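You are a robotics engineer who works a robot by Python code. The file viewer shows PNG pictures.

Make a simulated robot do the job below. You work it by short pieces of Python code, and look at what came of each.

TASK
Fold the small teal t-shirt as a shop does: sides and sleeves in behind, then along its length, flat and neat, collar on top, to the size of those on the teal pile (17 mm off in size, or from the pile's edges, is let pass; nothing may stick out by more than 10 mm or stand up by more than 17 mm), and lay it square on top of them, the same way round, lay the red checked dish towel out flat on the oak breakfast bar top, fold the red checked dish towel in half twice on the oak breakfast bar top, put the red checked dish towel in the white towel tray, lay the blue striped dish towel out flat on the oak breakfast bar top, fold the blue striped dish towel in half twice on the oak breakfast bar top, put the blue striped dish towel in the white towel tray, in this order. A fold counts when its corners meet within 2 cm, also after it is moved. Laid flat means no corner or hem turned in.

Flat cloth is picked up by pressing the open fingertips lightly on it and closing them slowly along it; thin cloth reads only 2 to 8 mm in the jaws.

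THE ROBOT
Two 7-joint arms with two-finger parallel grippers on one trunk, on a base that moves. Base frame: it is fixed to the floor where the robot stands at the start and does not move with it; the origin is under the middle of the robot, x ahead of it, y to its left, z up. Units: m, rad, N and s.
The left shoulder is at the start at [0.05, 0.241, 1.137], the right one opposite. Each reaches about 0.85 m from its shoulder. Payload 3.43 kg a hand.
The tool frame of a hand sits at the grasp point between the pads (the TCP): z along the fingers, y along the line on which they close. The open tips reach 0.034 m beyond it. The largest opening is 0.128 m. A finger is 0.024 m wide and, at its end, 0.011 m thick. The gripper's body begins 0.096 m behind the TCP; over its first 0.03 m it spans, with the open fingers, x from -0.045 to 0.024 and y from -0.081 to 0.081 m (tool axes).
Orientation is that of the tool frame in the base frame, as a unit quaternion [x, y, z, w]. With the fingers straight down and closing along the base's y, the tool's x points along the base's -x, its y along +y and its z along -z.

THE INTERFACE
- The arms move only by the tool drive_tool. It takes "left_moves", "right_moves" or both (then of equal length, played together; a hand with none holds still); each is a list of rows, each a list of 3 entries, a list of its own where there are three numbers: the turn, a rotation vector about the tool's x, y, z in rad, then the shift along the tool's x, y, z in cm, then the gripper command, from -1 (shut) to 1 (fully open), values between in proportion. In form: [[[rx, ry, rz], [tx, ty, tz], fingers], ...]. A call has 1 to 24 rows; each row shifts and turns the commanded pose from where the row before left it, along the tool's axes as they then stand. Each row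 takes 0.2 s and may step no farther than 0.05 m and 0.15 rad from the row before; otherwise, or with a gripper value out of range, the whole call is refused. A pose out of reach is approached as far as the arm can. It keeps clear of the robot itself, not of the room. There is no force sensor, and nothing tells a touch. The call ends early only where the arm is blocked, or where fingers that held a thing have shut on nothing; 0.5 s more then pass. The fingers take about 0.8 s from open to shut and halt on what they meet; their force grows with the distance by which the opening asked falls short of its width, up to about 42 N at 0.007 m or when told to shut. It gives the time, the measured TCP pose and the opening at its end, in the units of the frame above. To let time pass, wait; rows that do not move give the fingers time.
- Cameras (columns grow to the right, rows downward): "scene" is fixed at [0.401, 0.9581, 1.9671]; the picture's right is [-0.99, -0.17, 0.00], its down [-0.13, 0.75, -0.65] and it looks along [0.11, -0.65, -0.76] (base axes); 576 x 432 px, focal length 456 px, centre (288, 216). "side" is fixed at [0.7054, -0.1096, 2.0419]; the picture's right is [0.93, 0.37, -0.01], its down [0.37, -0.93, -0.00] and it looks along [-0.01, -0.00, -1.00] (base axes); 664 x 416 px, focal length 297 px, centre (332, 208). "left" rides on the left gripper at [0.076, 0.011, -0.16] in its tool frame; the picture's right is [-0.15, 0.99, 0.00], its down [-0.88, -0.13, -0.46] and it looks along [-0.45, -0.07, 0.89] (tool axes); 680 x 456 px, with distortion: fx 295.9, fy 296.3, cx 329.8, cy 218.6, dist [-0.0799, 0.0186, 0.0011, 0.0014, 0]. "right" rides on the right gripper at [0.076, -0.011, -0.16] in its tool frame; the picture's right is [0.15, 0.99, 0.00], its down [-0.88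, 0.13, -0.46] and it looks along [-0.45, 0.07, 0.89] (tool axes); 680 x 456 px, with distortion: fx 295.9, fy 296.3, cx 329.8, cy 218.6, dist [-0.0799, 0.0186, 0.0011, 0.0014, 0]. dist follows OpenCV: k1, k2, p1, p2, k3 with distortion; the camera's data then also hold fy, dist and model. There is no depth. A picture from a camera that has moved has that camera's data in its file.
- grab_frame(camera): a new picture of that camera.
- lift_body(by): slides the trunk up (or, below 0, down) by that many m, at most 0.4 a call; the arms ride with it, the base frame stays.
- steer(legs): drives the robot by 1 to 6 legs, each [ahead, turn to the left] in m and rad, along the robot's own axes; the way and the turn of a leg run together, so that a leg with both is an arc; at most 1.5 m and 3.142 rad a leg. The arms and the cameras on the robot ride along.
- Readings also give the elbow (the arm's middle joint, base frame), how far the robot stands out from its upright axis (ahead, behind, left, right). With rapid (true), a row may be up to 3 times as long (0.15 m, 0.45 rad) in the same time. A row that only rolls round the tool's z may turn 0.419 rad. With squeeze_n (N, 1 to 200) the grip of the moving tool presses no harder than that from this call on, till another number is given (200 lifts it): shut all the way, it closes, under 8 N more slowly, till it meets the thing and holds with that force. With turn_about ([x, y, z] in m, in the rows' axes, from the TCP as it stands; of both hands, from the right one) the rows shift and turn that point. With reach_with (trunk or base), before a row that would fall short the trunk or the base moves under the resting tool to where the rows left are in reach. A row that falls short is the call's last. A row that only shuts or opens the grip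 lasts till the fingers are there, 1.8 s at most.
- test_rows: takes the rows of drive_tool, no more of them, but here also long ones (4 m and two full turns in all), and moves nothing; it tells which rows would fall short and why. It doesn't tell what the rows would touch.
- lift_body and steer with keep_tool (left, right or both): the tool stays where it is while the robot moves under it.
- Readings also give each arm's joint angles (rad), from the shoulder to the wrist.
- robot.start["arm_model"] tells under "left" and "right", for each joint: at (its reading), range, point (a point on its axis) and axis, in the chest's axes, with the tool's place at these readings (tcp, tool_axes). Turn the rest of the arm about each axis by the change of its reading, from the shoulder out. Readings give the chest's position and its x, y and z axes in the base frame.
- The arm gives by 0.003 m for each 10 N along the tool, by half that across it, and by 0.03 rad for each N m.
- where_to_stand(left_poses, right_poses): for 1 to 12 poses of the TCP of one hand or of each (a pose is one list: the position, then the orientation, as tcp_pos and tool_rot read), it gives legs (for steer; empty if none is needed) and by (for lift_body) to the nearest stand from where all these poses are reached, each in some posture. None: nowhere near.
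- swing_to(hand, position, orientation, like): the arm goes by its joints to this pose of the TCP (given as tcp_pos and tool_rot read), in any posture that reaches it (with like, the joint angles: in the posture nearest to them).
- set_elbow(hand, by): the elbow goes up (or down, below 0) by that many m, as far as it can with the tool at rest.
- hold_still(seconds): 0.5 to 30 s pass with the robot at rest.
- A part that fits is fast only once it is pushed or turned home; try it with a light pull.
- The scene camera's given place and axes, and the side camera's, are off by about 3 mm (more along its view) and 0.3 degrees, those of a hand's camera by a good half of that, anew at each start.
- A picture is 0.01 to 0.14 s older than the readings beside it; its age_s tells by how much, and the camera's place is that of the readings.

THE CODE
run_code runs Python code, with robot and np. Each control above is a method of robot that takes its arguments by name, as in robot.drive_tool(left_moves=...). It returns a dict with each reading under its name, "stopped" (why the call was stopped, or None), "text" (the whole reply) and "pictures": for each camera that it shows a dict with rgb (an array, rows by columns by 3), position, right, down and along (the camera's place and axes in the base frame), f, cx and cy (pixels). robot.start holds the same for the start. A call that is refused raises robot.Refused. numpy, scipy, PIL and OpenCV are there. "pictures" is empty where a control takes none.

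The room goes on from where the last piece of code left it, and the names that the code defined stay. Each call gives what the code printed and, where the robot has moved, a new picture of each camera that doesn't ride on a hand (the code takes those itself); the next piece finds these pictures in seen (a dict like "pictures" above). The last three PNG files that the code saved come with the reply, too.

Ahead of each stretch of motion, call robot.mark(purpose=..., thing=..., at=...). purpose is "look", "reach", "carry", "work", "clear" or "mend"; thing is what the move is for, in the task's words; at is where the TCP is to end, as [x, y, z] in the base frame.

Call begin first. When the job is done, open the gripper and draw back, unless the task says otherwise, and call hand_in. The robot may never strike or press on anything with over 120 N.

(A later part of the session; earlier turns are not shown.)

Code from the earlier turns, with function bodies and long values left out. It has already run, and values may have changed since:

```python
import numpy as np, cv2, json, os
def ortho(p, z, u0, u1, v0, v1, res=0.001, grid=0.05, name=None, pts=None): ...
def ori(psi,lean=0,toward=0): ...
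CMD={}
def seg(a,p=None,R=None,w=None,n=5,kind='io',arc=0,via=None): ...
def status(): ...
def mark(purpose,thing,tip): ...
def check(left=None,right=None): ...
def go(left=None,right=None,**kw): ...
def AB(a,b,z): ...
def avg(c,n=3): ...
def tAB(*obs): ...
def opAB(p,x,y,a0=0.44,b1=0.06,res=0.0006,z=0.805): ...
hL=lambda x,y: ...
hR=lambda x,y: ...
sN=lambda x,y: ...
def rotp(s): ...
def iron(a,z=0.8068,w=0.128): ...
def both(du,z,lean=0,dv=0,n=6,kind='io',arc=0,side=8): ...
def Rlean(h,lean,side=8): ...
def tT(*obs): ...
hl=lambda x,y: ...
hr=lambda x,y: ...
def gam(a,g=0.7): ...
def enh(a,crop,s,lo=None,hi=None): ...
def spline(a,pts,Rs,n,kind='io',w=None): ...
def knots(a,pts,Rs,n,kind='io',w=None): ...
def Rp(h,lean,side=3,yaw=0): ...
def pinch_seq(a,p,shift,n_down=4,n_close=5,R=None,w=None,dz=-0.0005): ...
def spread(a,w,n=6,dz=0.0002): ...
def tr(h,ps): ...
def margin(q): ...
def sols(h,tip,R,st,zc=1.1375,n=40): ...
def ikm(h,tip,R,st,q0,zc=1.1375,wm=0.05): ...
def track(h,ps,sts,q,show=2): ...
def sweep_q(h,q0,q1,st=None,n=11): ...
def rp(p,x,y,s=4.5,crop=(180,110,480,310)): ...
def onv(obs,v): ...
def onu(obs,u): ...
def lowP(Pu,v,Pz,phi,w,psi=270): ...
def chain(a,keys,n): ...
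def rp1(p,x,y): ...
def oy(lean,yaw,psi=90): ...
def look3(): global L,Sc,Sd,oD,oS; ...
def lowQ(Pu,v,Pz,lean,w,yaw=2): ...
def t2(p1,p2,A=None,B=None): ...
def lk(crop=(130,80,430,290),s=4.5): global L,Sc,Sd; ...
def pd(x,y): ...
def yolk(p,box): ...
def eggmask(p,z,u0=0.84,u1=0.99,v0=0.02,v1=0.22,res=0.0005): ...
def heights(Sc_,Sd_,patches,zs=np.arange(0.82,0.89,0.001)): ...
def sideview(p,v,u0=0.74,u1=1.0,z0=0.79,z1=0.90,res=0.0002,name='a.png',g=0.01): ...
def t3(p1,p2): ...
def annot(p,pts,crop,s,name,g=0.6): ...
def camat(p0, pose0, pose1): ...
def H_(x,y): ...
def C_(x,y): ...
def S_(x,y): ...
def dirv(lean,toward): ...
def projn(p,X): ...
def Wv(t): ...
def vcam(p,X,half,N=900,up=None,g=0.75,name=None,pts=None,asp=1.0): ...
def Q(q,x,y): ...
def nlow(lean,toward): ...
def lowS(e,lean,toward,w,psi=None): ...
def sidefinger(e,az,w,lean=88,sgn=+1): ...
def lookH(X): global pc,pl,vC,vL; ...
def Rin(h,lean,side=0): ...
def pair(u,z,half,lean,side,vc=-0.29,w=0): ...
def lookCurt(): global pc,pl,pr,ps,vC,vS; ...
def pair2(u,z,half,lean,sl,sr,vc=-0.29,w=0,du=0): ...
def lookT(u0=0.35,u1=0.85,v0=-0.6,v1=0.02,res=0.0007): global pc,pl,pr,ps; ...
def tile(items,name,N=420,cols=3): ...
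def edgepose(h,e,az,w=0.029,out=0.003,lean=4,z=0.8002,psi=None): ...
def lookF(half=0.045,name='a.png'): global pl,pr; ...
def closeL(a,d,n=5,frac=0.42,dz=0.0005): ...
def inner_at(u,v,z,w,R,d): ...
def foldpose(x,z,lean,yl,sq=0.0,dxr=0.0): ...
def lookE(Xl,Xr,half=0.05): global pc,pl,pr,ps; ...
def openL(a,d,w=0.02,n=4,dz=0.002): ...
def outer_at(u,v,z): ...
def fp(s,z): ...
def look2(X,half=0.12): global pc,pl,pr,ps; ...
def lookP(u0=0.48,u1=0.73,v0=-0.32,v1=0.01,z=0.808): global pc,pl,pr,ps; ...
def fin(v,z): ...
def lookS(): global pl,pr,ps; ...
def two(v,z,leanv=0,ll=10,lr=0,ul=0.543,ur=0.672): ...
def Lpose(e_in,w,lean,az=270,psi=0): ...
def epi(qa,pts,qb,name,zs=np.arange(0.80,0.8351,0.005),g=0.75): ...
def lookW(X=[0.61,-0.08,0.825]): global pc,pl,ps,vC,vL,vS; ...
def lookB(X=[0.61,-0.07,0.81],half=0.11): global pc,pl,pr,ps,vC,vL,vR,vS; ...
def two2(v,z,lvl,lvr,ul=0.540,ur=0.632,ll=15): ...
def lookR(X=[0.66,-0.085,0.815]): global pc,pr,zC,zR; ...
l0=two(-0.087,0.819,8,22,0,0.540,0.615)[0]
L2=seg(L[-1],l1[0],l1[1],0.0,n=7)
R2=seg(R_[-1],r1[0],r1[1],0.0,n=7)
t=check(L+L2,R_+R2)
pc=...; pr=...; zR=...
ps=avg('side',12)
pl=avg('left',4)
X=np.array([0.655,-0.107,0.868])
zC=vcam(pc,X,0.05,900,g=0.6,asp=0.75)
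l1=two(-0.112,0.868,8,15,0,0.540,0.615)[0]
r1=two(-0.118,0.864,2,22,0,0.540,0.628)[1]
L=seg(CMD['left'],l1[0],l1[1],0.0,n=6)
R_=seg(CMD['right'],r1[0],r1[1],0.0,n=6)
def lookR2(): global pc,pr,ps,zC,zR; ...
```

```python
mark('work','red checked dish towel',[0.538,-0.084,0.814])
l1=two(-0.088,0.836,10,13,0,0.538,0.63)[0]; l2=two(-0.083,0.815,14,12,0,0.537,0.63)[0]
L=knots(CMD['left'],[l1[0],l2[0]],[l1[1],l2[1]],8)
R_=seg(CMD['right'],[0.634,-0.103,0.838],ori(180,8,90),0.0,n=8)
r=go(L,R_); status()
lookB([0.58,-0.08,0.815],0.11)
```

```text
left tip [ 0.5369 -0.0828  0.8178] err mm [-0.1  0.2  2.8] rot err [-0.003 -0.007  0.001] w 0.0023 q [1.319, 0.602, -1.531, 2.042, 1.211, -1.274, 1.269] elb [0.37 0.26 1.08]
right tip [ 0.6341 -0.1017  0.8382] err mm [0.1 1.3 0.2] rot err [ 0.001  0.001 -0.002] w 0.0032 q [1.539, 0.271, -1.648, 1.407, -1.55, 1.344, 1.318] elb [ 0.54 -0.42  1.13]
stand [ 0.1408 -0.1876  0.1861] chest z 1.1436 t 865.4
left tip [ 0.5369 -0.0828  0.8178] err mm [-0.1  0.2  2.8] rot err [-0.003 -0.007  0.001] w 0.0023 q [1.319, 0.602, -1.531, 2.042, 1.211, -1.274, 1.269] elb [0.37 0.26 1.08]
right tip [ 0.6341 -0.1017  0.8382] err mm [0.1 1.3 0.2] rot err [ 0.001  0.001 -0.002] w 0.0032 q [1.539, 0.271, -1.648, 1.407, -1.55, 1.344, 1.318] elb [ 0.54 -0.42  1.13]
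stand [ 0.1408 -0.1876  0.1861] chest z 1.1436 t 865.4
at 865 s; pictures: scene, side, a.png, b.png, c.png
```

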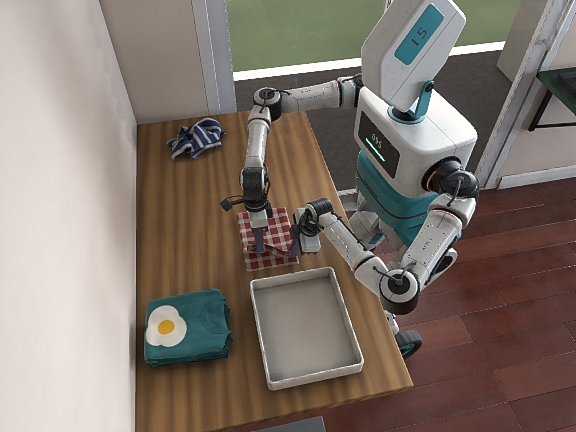

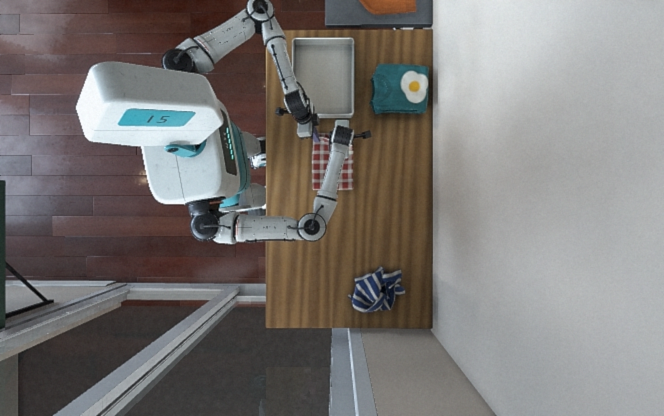

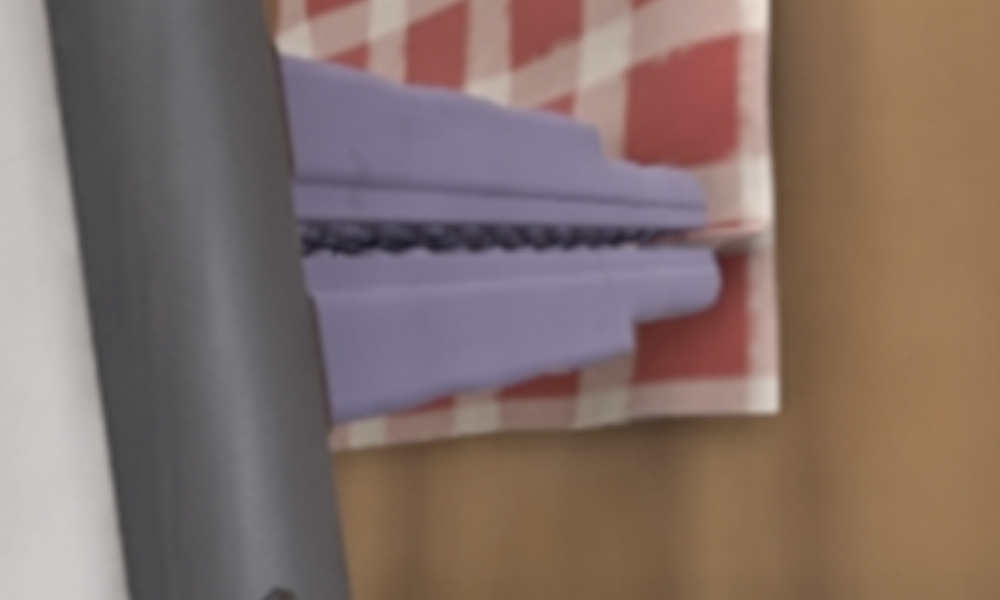

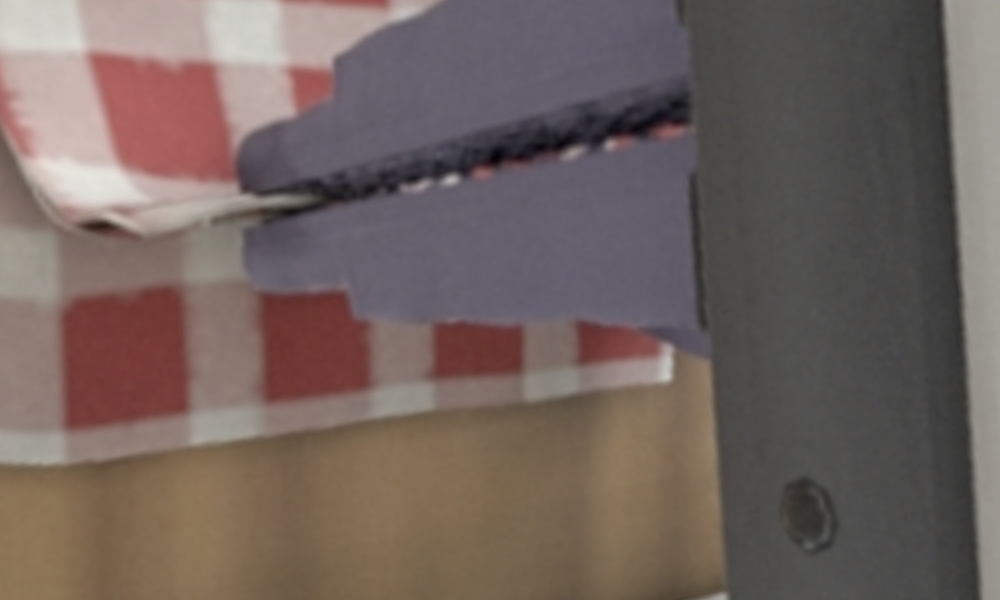

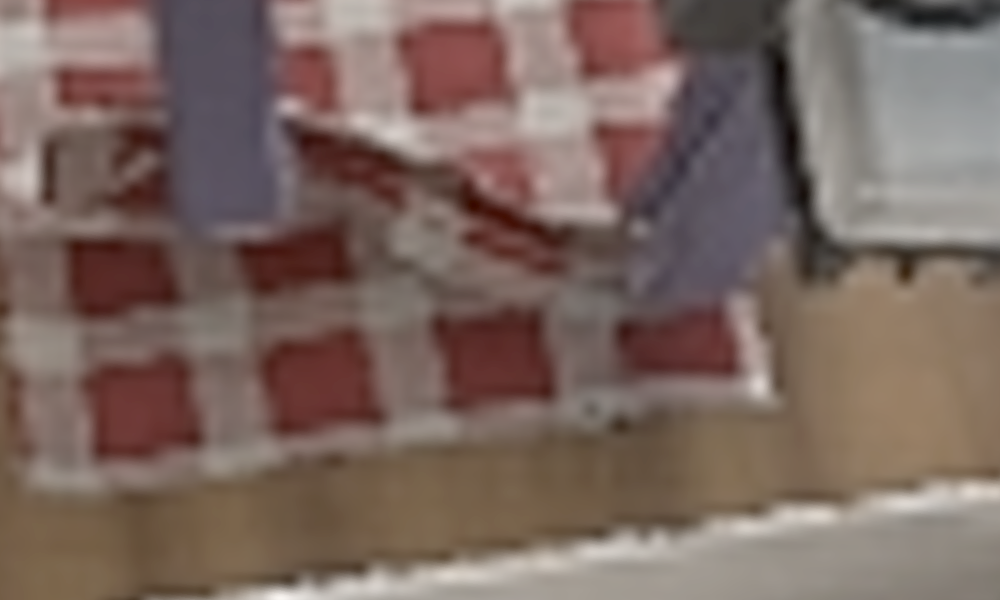

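```python
def tw(v,z,lvl,lvr,ul=0.535,ur=0.672,ll=8,w=0.0):
    l=two(v,z,lvl,ll,0,ul,ur)[0]; r_=two(v-0.008,z,lvr,ll,0,ul,ur)[1]
    return (l[0],l[1],w),(r_[0],r_[1],w)
for ll in (0,4,8):
    p=tw(-0.07,0.83,2,2,ll=ll,w=0.04)
    print(ll,check(seg(CMD['left'],*p[0],n=3),seg(CMD['right'],*p[1],n=3))[:200])
path=[(-0.075,0.83,2,2),(-0.11,0.95,8,-8),(-0.12,1.10,14,-22),(-0.10,1.21,20,-38),(-0.06,1.275,22,-48),(-0.04,1.24,22,-46),(-0.12,1.20,22,-36),(-0.22,1.13,24,-24),(-0.30,1.05,30,-14),(-0.35,0.99,34,-8),(-0.32,0.94,30,-4),(-0.2,0.885,20,2),(-0.10,0.815,12,10)]
PP=[tw(*p) for p in path]
print(check([p[0] for p in PP],[p[1] for p in PP]))
```

```text
0 every row is in reach
4 every row is in reach
8 every row is in reach
every row is in reach
at 865 s; pictures: scene, side
```

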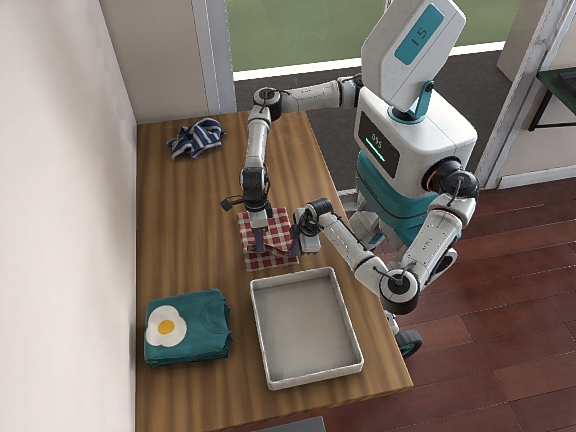

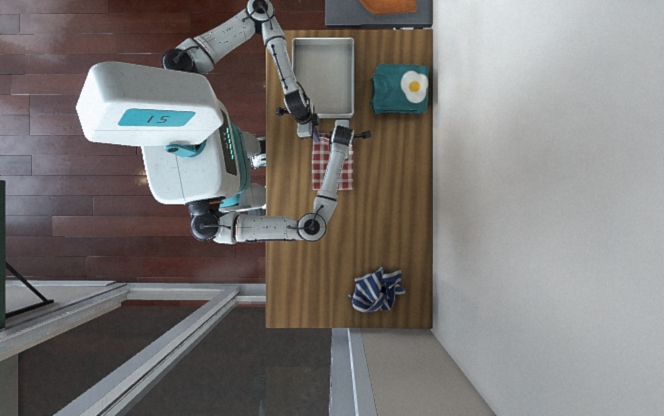

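```python
mark('clear','red checked dish towel',[0.534,-0.05,0.885])
a=CMD['left']
L=seg(a,[0.537,-0.068,0.822],None,0.034,n=4,kind='l')
L+=spline(L[-1],[[0.535,-0.056,0.84],[0.534,-0.04,0.885]],[two(0,0,12,10)[0][1],two(0,0,10,6)[0][1]],6,w=[0.036,0.036])
r=go(L); status()
lookB([0.60,-0.09,0.82],0.11)
```

```text
left tip [ 0.5334 -0.0401  0.886 ] err mm [-0.6 -0.1  1. ] rot err [ 0.004 -0.002  0.004] w 0.0344 q [1.464, 0.639, -1.426, 1.99, 1.497, -1.484, 1.161] elb [0.37 0.27 1.12]
right tip [ 0.6352 -0.1023  0.8386] err mm [1.2 0.7 0.6] rot err [ 0.001 -0.001 -0.002] w 0.0032 q [1.541, 0.271, -1.648, 1.407, -1.552, 1.347, 1.318] elb [ 0.54 -0.42  1.13]
stand [ 0.1408 -0.1876  0.1861] chest z 1.1436 t 868.4
left tip [ 0.5334 -0.0401  0.886 ] err mm [-0.6 -0.1  1. ] rot err [ 0.004 -0.002  0.004] w 0.0344 q [1.464, 0.639, -1.426, 1.99, 1.497, -1.484, 1.161] elb [0.37 0.27 1.12]
right tip [ 0.6352 -0.1023  0.8386] err mm [1.2 0.7 0.6] rot err [ 0.001 -0.001 -0.002] w 0.0032 q [1.541, 0.271, -1.648, 1.407, -1.552, 1.347, 1.318] elb [ 0.54 -0.42  1.13]
stand [ 0.1408 -0.1876  0.1861] chest z 1.1436 t 868.4
at 868 s; pictures: scene, side, a.png, b.png, c.png
```

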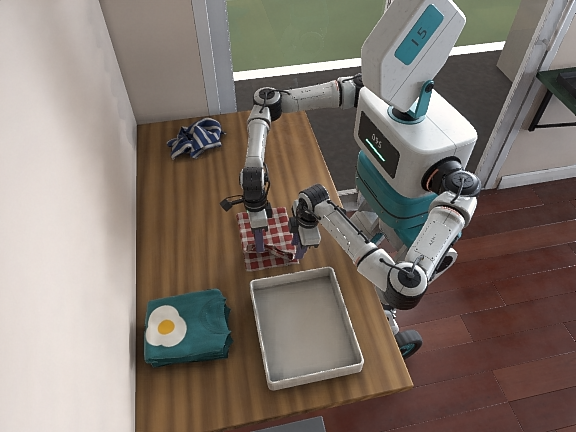

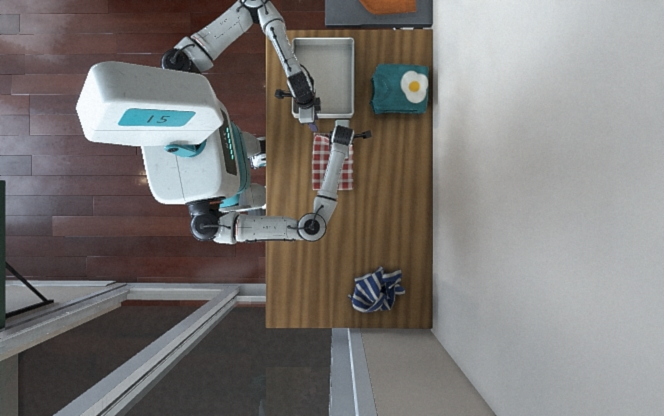

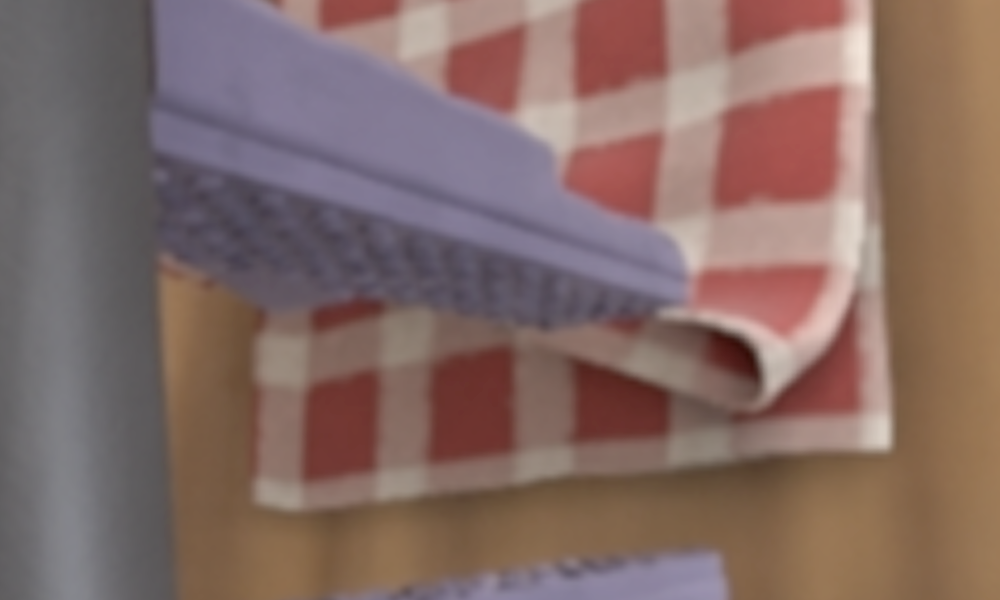

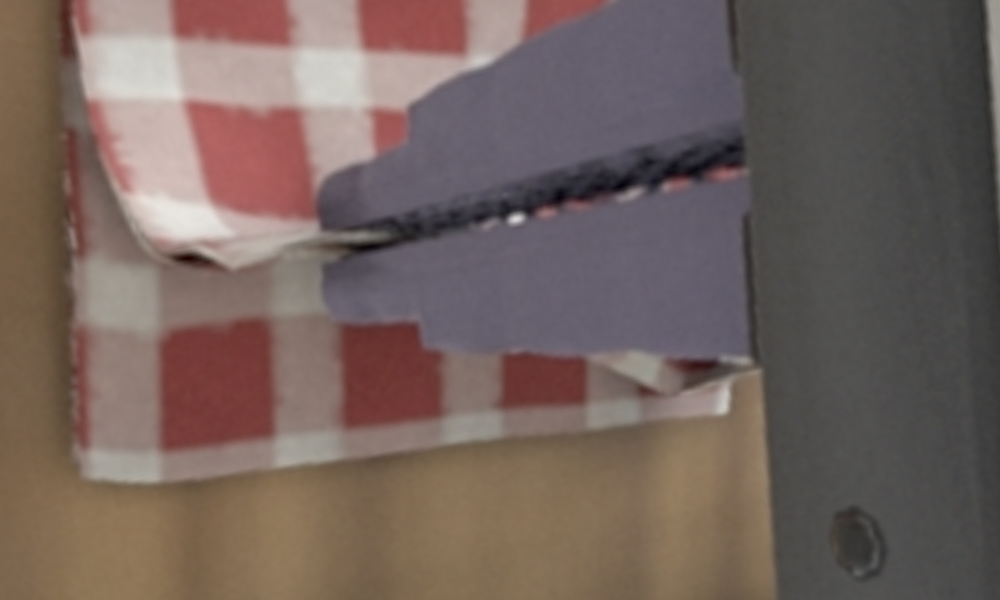

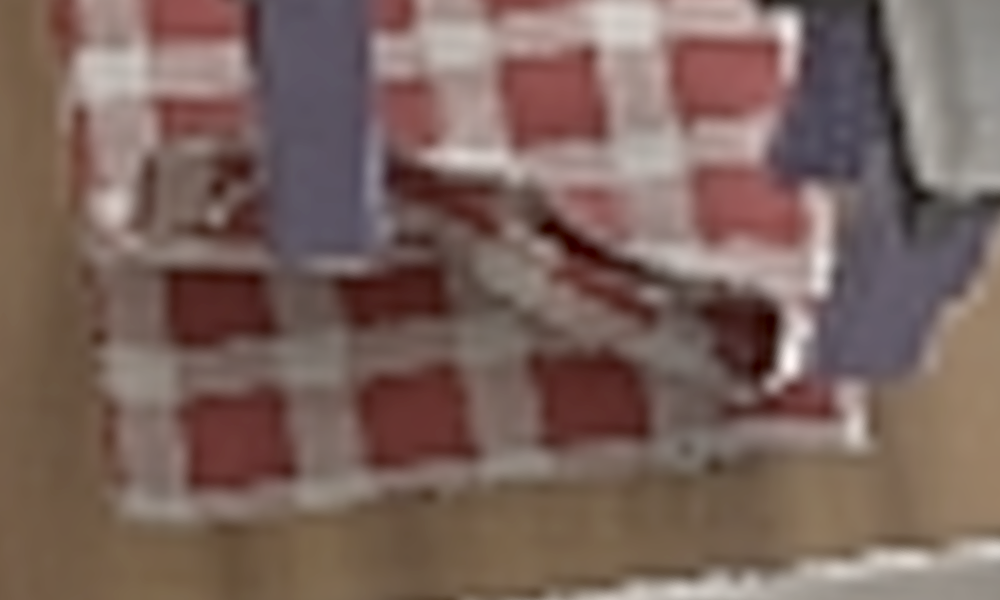

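```python
mark('mend','red checked dish towel',[0.634,-0.48,0.82])
b=CMD['right']
pts=[[0.634,-0.155,0.94],[0.634,-0.26,0.995],[0.635,-0.37,0.975],[0.636,-0.45,0.90],[0.636,-0.478,0.825]]
R_=spline(b,pts,[ori(180,l,90) for l in (10,14,18,22,24)],18)
a=CMD['left']
lp=(np.array([0.535,-0.066,0.835]),ori(0,2.5,270),0.036)
L=[a]*9+seg(a,*lp,n=9)
t=check(L,R_);print(t)
if 'every row' in t:
    r=go(L,R_); status()
    lookT(0.42,0.82,-0.58,0.02,0.0007)
```

```text
every row is in reach
left tip [ 0.5343 -0.0656  0.836 ] err mm [-0.7  0.4  1. ] rot err [-0.     0.004 -0.001] w 0.0344 q [1.426, 0.424, -1.522, 1.803, 1.461, -1.552, 1.189] elb [0.41 0.22 1.1 ]
right tip [ 0.6367 -0.478   0.8245] err mm [ 0.7 -0.  -0.5] rot err [-0.003 -0.002 -0.001] w 0.0032 q [1.295, 1.377, -1.475, 1.644, -1.243, 1.232, 0.353] elb [ 0.36 -0.7   1.12]
stand [ 0.1408 -0.1876  0.1861] chest z 1.1436 t 872.5
left tip [ 0.5343 -0.0656  0.836 ] err mm [-0.7  0.4  1. ] rot err [-0.     0.004 -0.001] w 0.0344 q [1.426, 0.424, -1.522, 1.803, 1.461, -1.552, 1.189] elb [0.41 0.22 1.1 ]
right tip [ 0.6367 -0.478   0.8245] err mm [ 0.7 -0.  -0.5] rot err [-0.003 -0.002 -0.001] w 0.0032 q [1.295, 1.377, -1.475, 1.644, -1.243, 1.232, 0.353] elb [ 0.36 -0.7   1.12]
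stand [ 0.1408 -0.1876  0.1861] chest z 1.1436 t 872.5
at 872 s; pictures: scene, side, a.png, b.png, c.png
```

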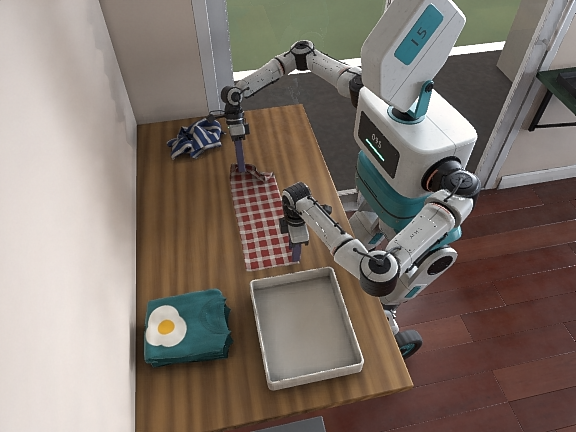

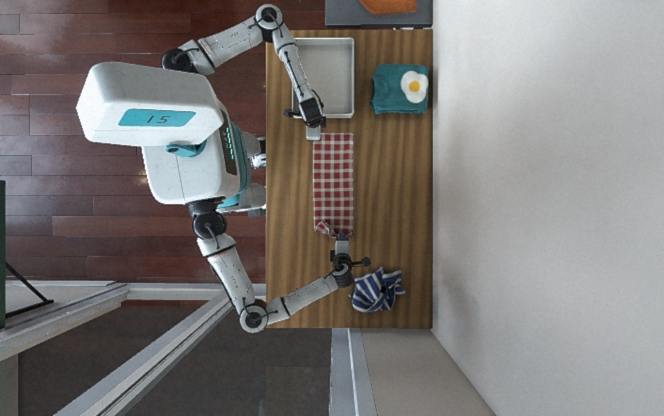

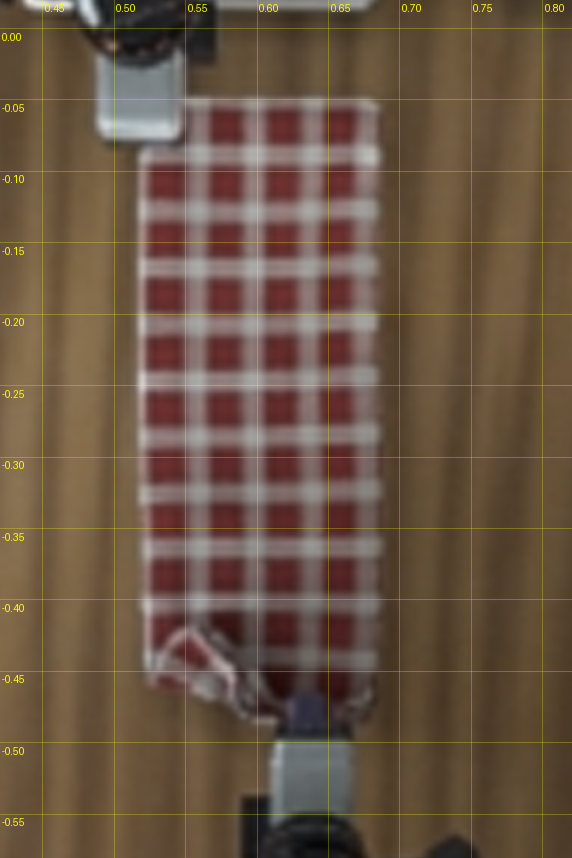

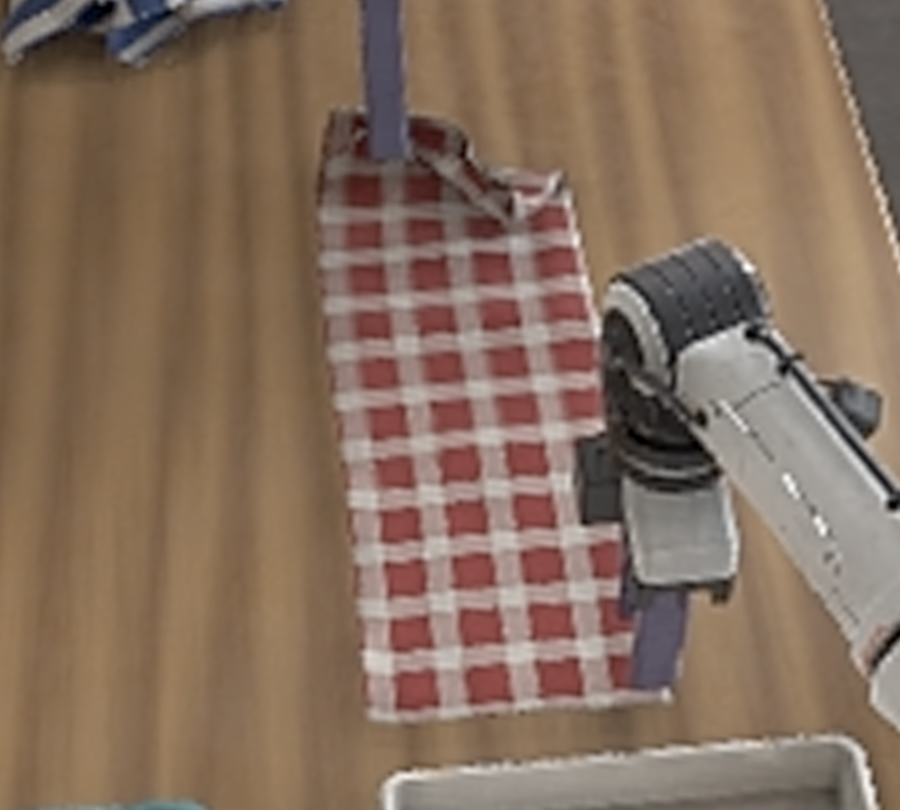

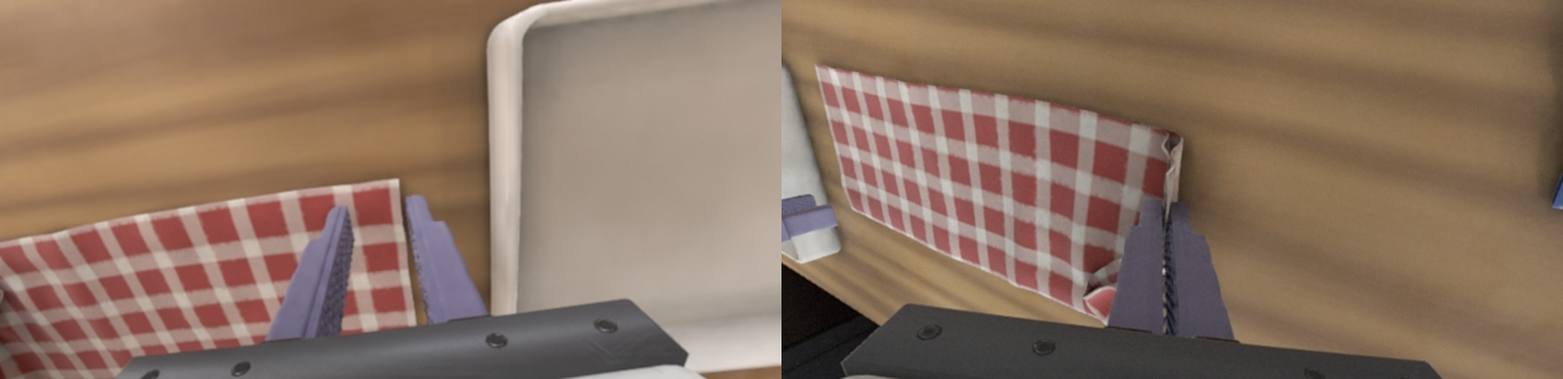

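```python
pr=avg('right',6); pl=avg('left',5)
zR=vcam(pr,[0.66,-0.475,0.83],0.05,900,name='a.png',g=0.6,up=[0,-1,0],asp=0.75)
zL=vcam(pl,[0.56,-0.065,0.803],0.07,900,name='b.png',g=0.7,up=[0,-1,0],asp=0.75)
zC=vcam(avg('scene',14),[0.61,-0.46,0.82],0.1,1000,name='c.png',g=0.6,asp=0.5)
```

```text
at 872 s; pictures: a.png, b.png, c.png
```

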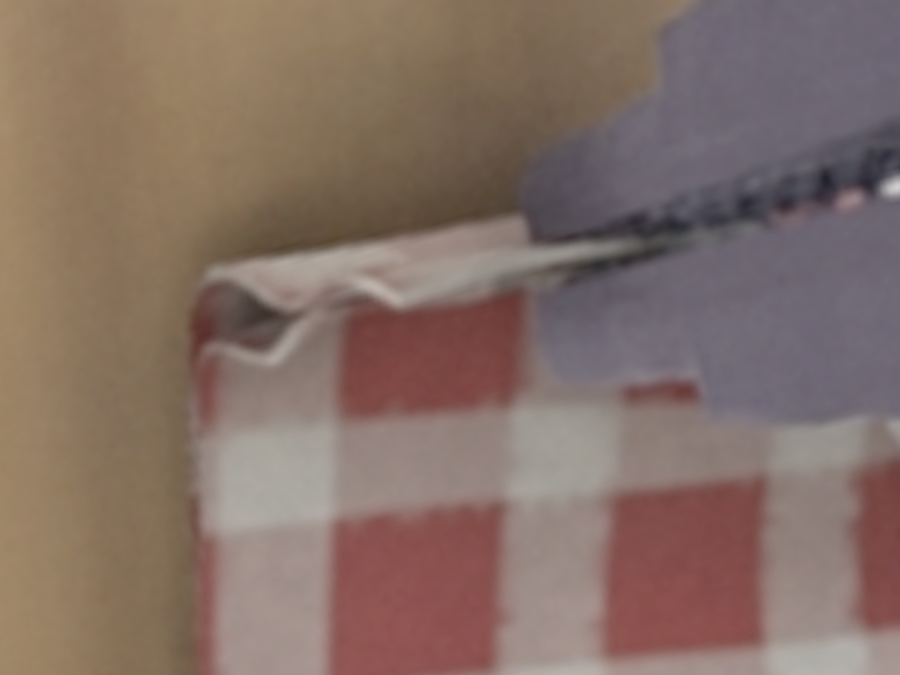

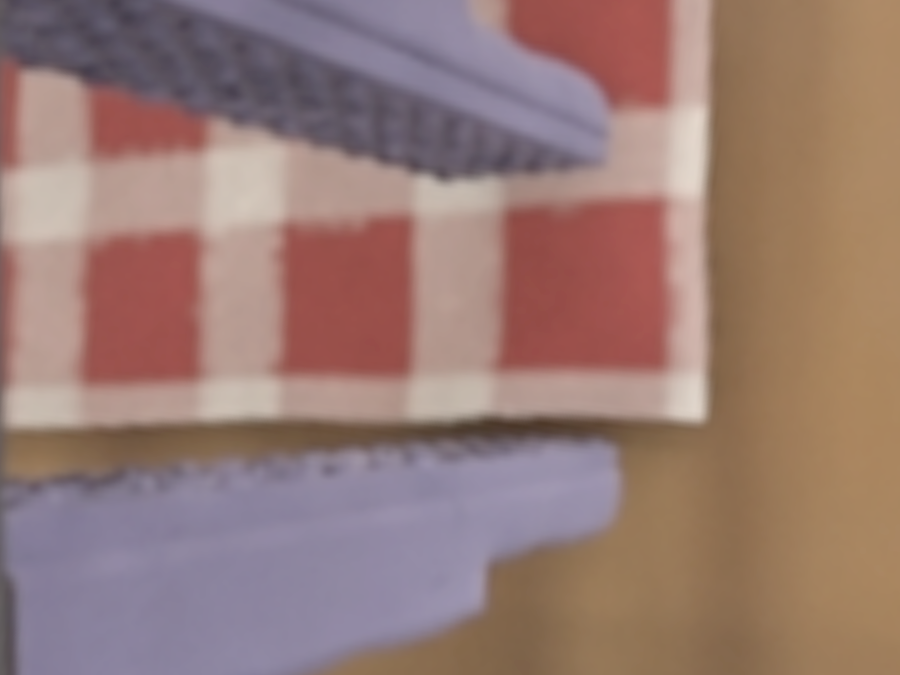

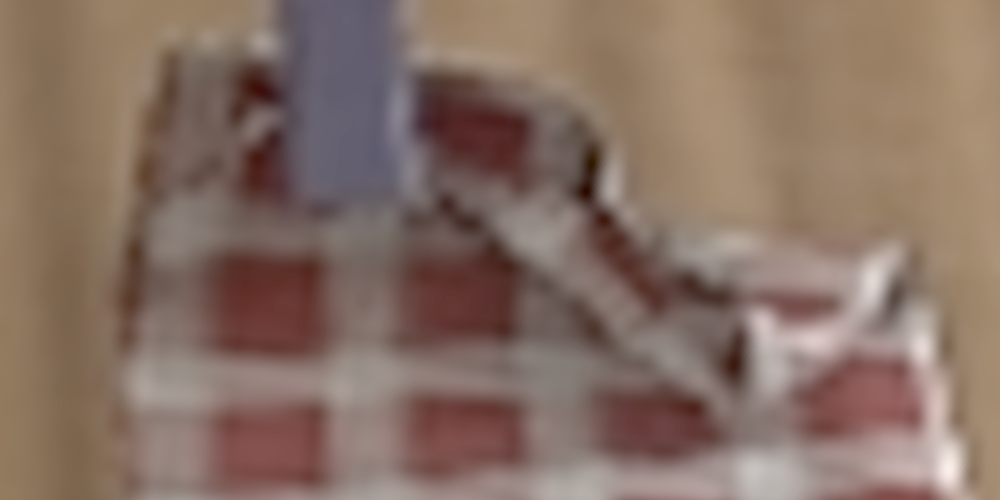

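```python
mark('clear','red checked dish towel',[0.64,-0.50,0.88])
b=CMD['right']
R_=seg(b,[0.636,-0.497,0.822],None,0.04,n=4,kind='l')
R_+=spline(R_[-1],[[0.64,-0.505,0.86],[0.65,-0.46,0.915]],[ori(180,18,90),ori(180,8,90)],7,w=[0.042,0.042])
r=go(None,R_); status()
pr=avg('right',6); ps=avg('side',8)
zR=vcam(pr,[0.62,-0.475,0.81],0.11,1000,name='a.png',g=0.7,up=[0,-1,0],asp=0.65)
zC=vcam(avg('scene',14),[0.61,-0.46,0.81],0.11,1000,name='b.png',g=0.6,asp=0.5)
ortho(ps,0.803,0.45,0.78,-0.58,-0.3,res=0.0005,name='c.png');
```

```text
left tip [ 0.5343 -0.0656  0.8363] err mm [-0.7  0.4  1.3] rot err [ 0.002  0.006 -0.001] w 0.0344 q [1.426, 0.424, -1.522, 1.805, 1.461, -1.552, 1.189] elb [0.41 0.22 1.1 ]
right tip [ 0.6512 -0.4594  0.9153] err mm [1.2 0.6 0.3] rot err [-0.001 -0.002 -0.002] w 0.0426 q [1.51, 1.206, -1.372, 1.721, -1.468, 1.625, 0.709] elb [ 0.41 -0.67  1.14]
stand [ 0.1408 -0.1876  0.1861] chest z 1.1436 t 875.0
left tip [ 0.5343 -0.0656  0.8363] err mm [-0.7  0.4  1.3] rot err [ 0.002  0.006 -0.001] w 0.0344 q [1.426, 0.424, -1.522, 1.805, 1.461, -1.552, 1.189] elb [0.41 0.22 1.1 ]
right tip [ 0.6512 -0.4594  0.9153] err mm [1.2 0.6 0.3] rot err [-0.001 -0.002 -0.002] w 0.0426 q [1.51, 1.206, -1.372, 1.721, -1.468, 1.625, 0.709] elb [ 0.41 -0.67  1.14]
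stand [ 0.1408 -0.1876  0.1861] chest z 1.1436 t 875.0
at 875 s; pictures: scene, side, a.png, b.png, c.png
```

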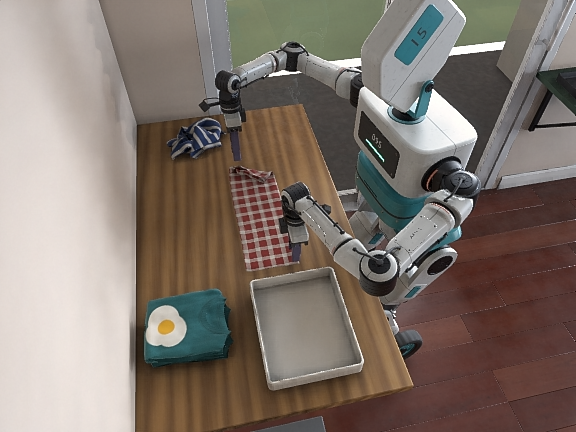

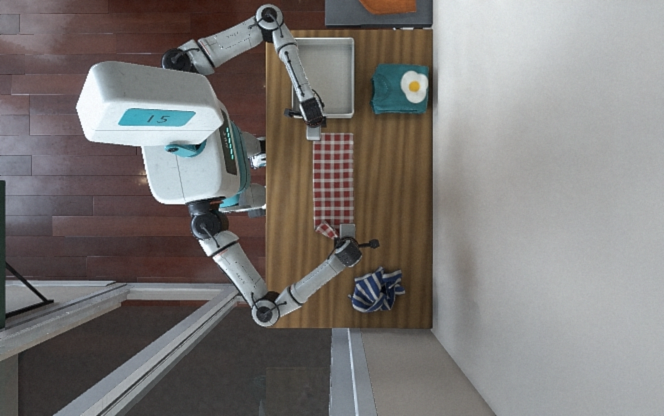

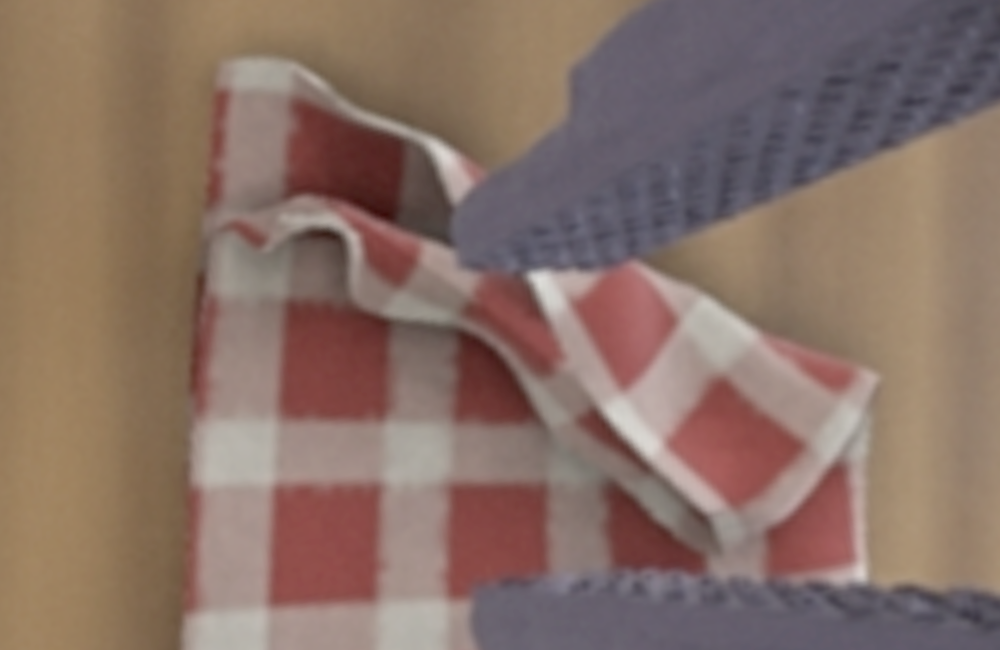

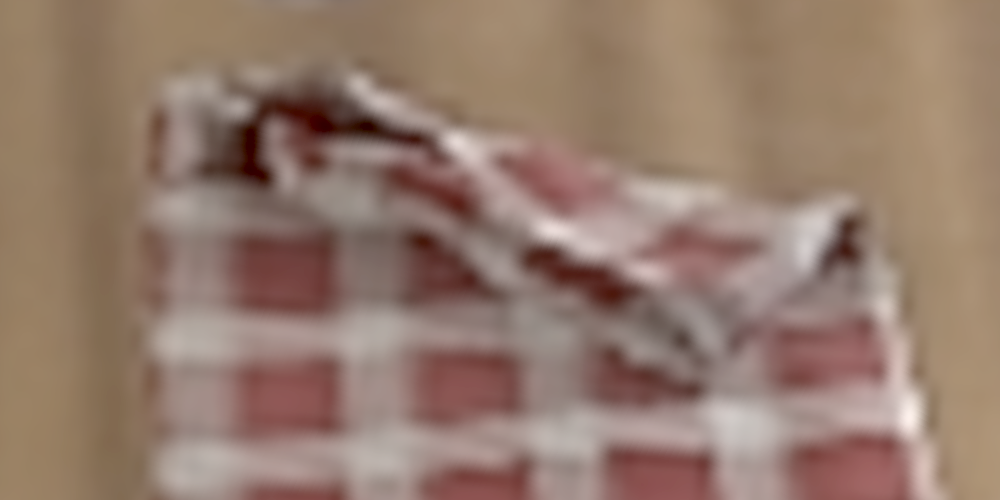

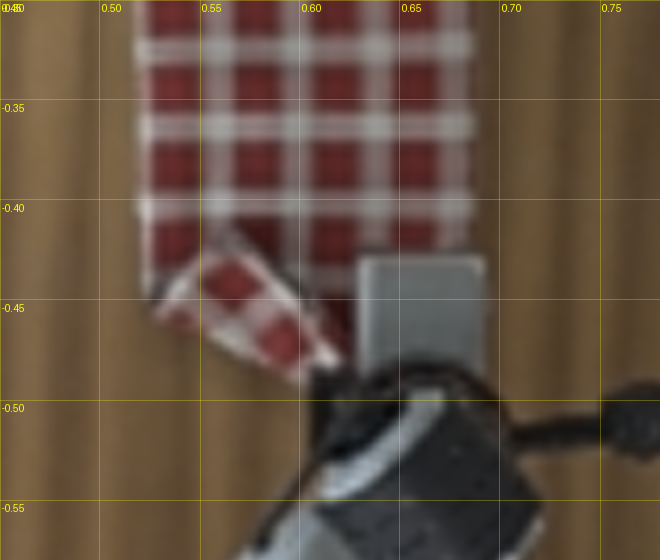

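```python
mark('reach','red checked dish towel',[0.672,-0.073,0.80])
b=CMD['right']
R_=spline(b,[[0.668,-0.2,0.895],[0.672,-0.075,0.84]],[ori(180,2,90),ori(180,2,270)],12,w=[0.042,0.042])
t=check(None,R_);print(t)
if 'every row' in t:
    r=go(None,R_); status()
    pr=avg('right',8); pl=avg('left',5)
    zR=vcam(pr,[0.675,-0.075,0.803],0.035,900,name='a.png',g=0.6,up=[0,-1,0])
    zL=vcam(pl,[0.53,-0.065,0.803],0.035,900,name='b.png',g=0.7,up=[0,-1,0])
    zC=vcam(avg('scene',14),[0.61,-0.06,0.805],0.11,1000,name='c.png',g=0.6,asp=0.4)
```

```text
every row is in reach
left tip [ 0.5347 -0.0655  0.8356] err mm [-0.3  0.5  0.6] rot err [ 0.002  0.004 -0.001] w 0.0344 q [1.436, 0.424, -1.515, 1.805, 1.471, -1.562, 1.19] elb [0.41 0.22 1.1 ]
right tip [ 0.6727 -0.0741  0.8401] err mm [0.7 0.9 0.1] rot err [-0.002  0.001 -0.005] w 0.0426 q [1.494, -0.044, -1.527, 0.906, -1.676, 1.593, 1.138] elb [ 0.53 -0.33  1.12]
stand [ 0.1408 -0.1876  0.1861] chest z 1.1374 t 877.8
left tip [ 0.5347 -0.0655  0.8356] err mm [-0.3  0.5  0.6] rot err [ 0.002  0.004 -0.001] w 0.0344 q [1.436, 0.424, -1.515, 1.805, 1.471, -1.562, 1.19] elb [0.41 0.22 1.1 ]
right tip [ 0.6727 -0.0741  0.8401] err mm [0.7 0.9 0.1] rot err [-0.002  0.001 -0.005] w 0.0426 q [1.494, -0.044, -1.527, 0.906, -1.676, 1.593, 1.138] elb [ 0.53 -0.33  1.12]
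stand [ 0.1408 -0.1876  0.1861] chest z 1.1374 t 877.8
at 878 s; pictures: scene, side, a.png, b.png, c.png
```

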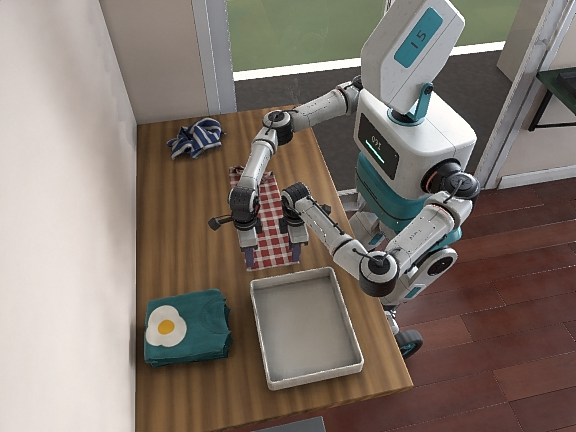

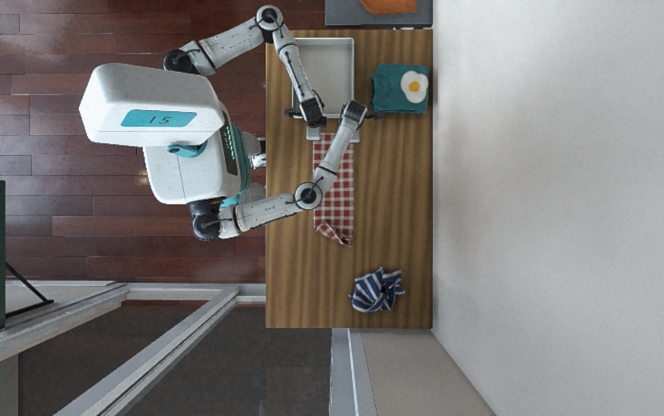

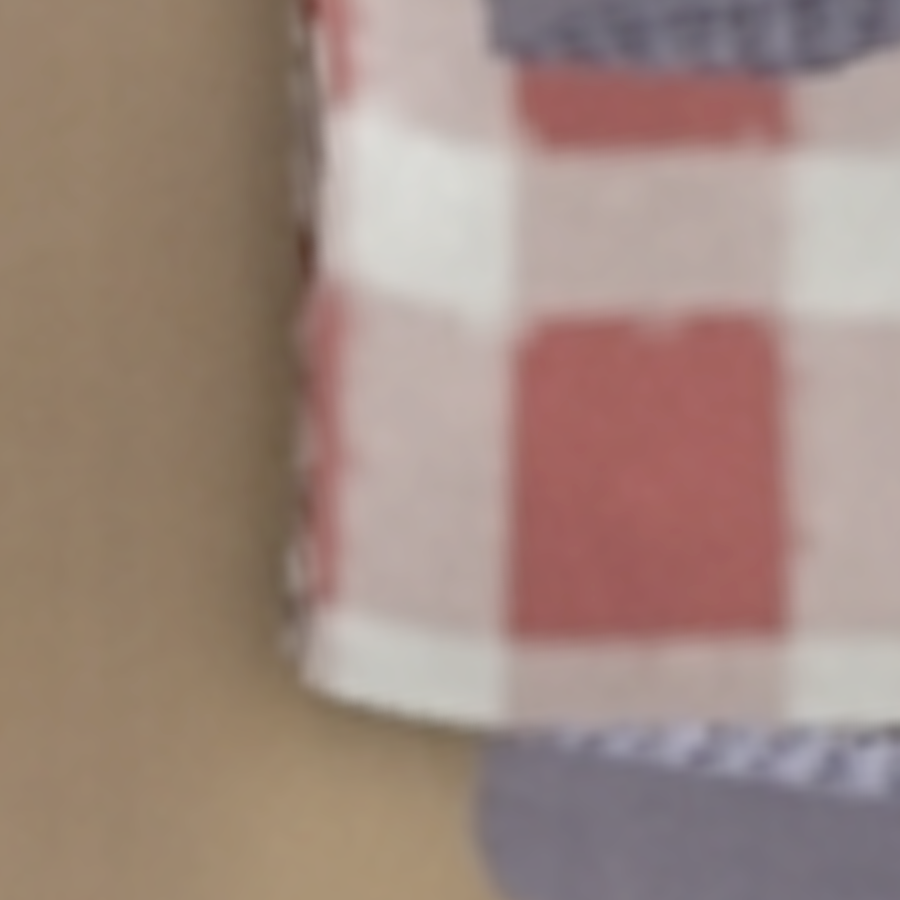

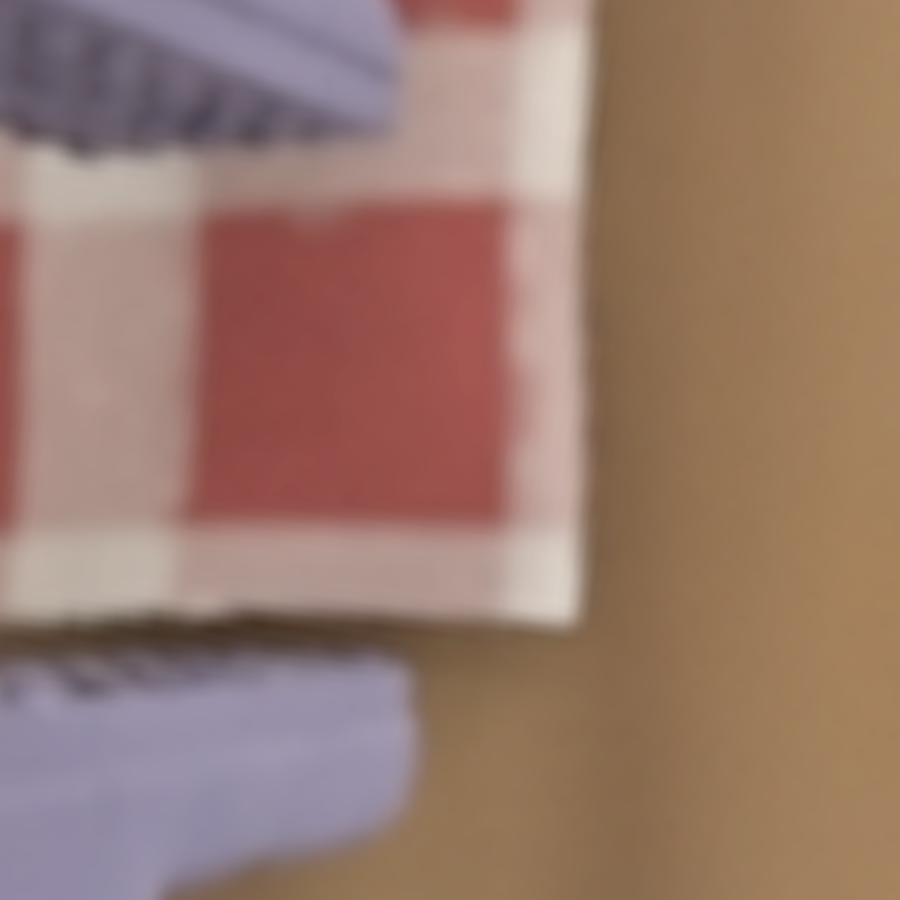

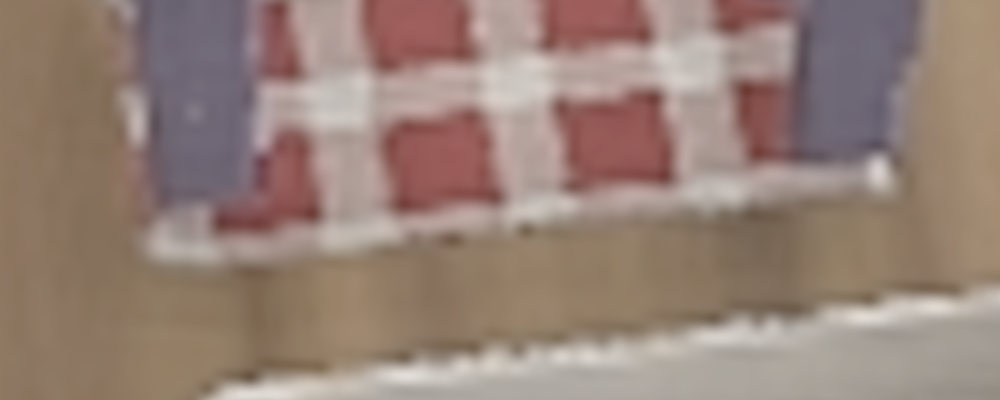

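```python
lp=(np.array([0.534,-0.0645,0.7997]),ori(0,2,270),0.036)
rp=(np.array([0.671,-0.0695,0.7997]),ori(180,2,270),0.042)
L=seg(CMD['left'],*lp,n=5); R_=seg(CMD['right'],*rp,n=5)
dn=np.array([0,-1.,0])
CL=closeL(lp,dn,n=8,frac=0.45,dz=0.0005); CR=closeL(rp,dn,n=8,frac=0.45,dz=0.0005)
r=go(L+CL[:4],R_+CR[:4]); status()
def lookC():
    global pr,pl,zR,zL
    pr=avg('right',6); pl=avg('left',5)
    zR=vcam(pr,[0.675,-0.075,0.806],0.035,800,name='a.png',g=0.6,up=[0,-1,0])
    zL=vcam(pl,[0.53,-0.07,0.806],0.035,800,name='b.png',g=0.7,up=[0,-1,0])
    vcam(avg('scene',12),[0.61,-0.07,0.805],0.11,1000,name='c.png',g=0.6,asp=0.4)
lookC()
```

```text
left tip [ 0.5338 -0.0716  0.8019] err mm [-0.2  1.   2. ] rot err [ 0.    -0.001 -0.001] w 0.0167 q [1.377, 0.401, -1.555, 1.785, 1.396, -1.517, 1.199] elb [0.41 0.21 1.08]
right tip [ 0.6721 -0.0776  0.8023] err mm [1.1 1.4 2.4] rot err [ 0.002 -0.004 -0.003] w 0.0194 q [1.435, -0.035, -1.56, 0.911, -1.707, 1.529, 1.136] elb [ 0.53 -0.33  1.1 ]
stand [ 0.1408 -0.1876  0.1861] chest z 1.1374 t 880.0
left tip [ 0.5338 -0.0716  0.8019] err mm [-0.2  1.   2. ] rot err [ 0.    -0.001 -0.001] w 0.0167 q [1.377, 0.401, -1.555, 1.785, 1.396, -1.517, 1.199] elb [0.41 0.21 1.08]
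right tip [ 0.6721 -0.0776  0.8023] err mm [1.1 1.4 2.4] rot err [ 0.002 -0.004 -0.003] w 0.0194 q [1.435, -0.035, -1.56, 0.911, -1.707, 1.529, 1.136] elb [ 0.53 -0.33  1.1 ]
stand [ 0.1408 -0.1876  0.1861] chest z 1.1374 t 880.0
at 880 s; pictures: scene, side, a.png, b.png, c.png
```

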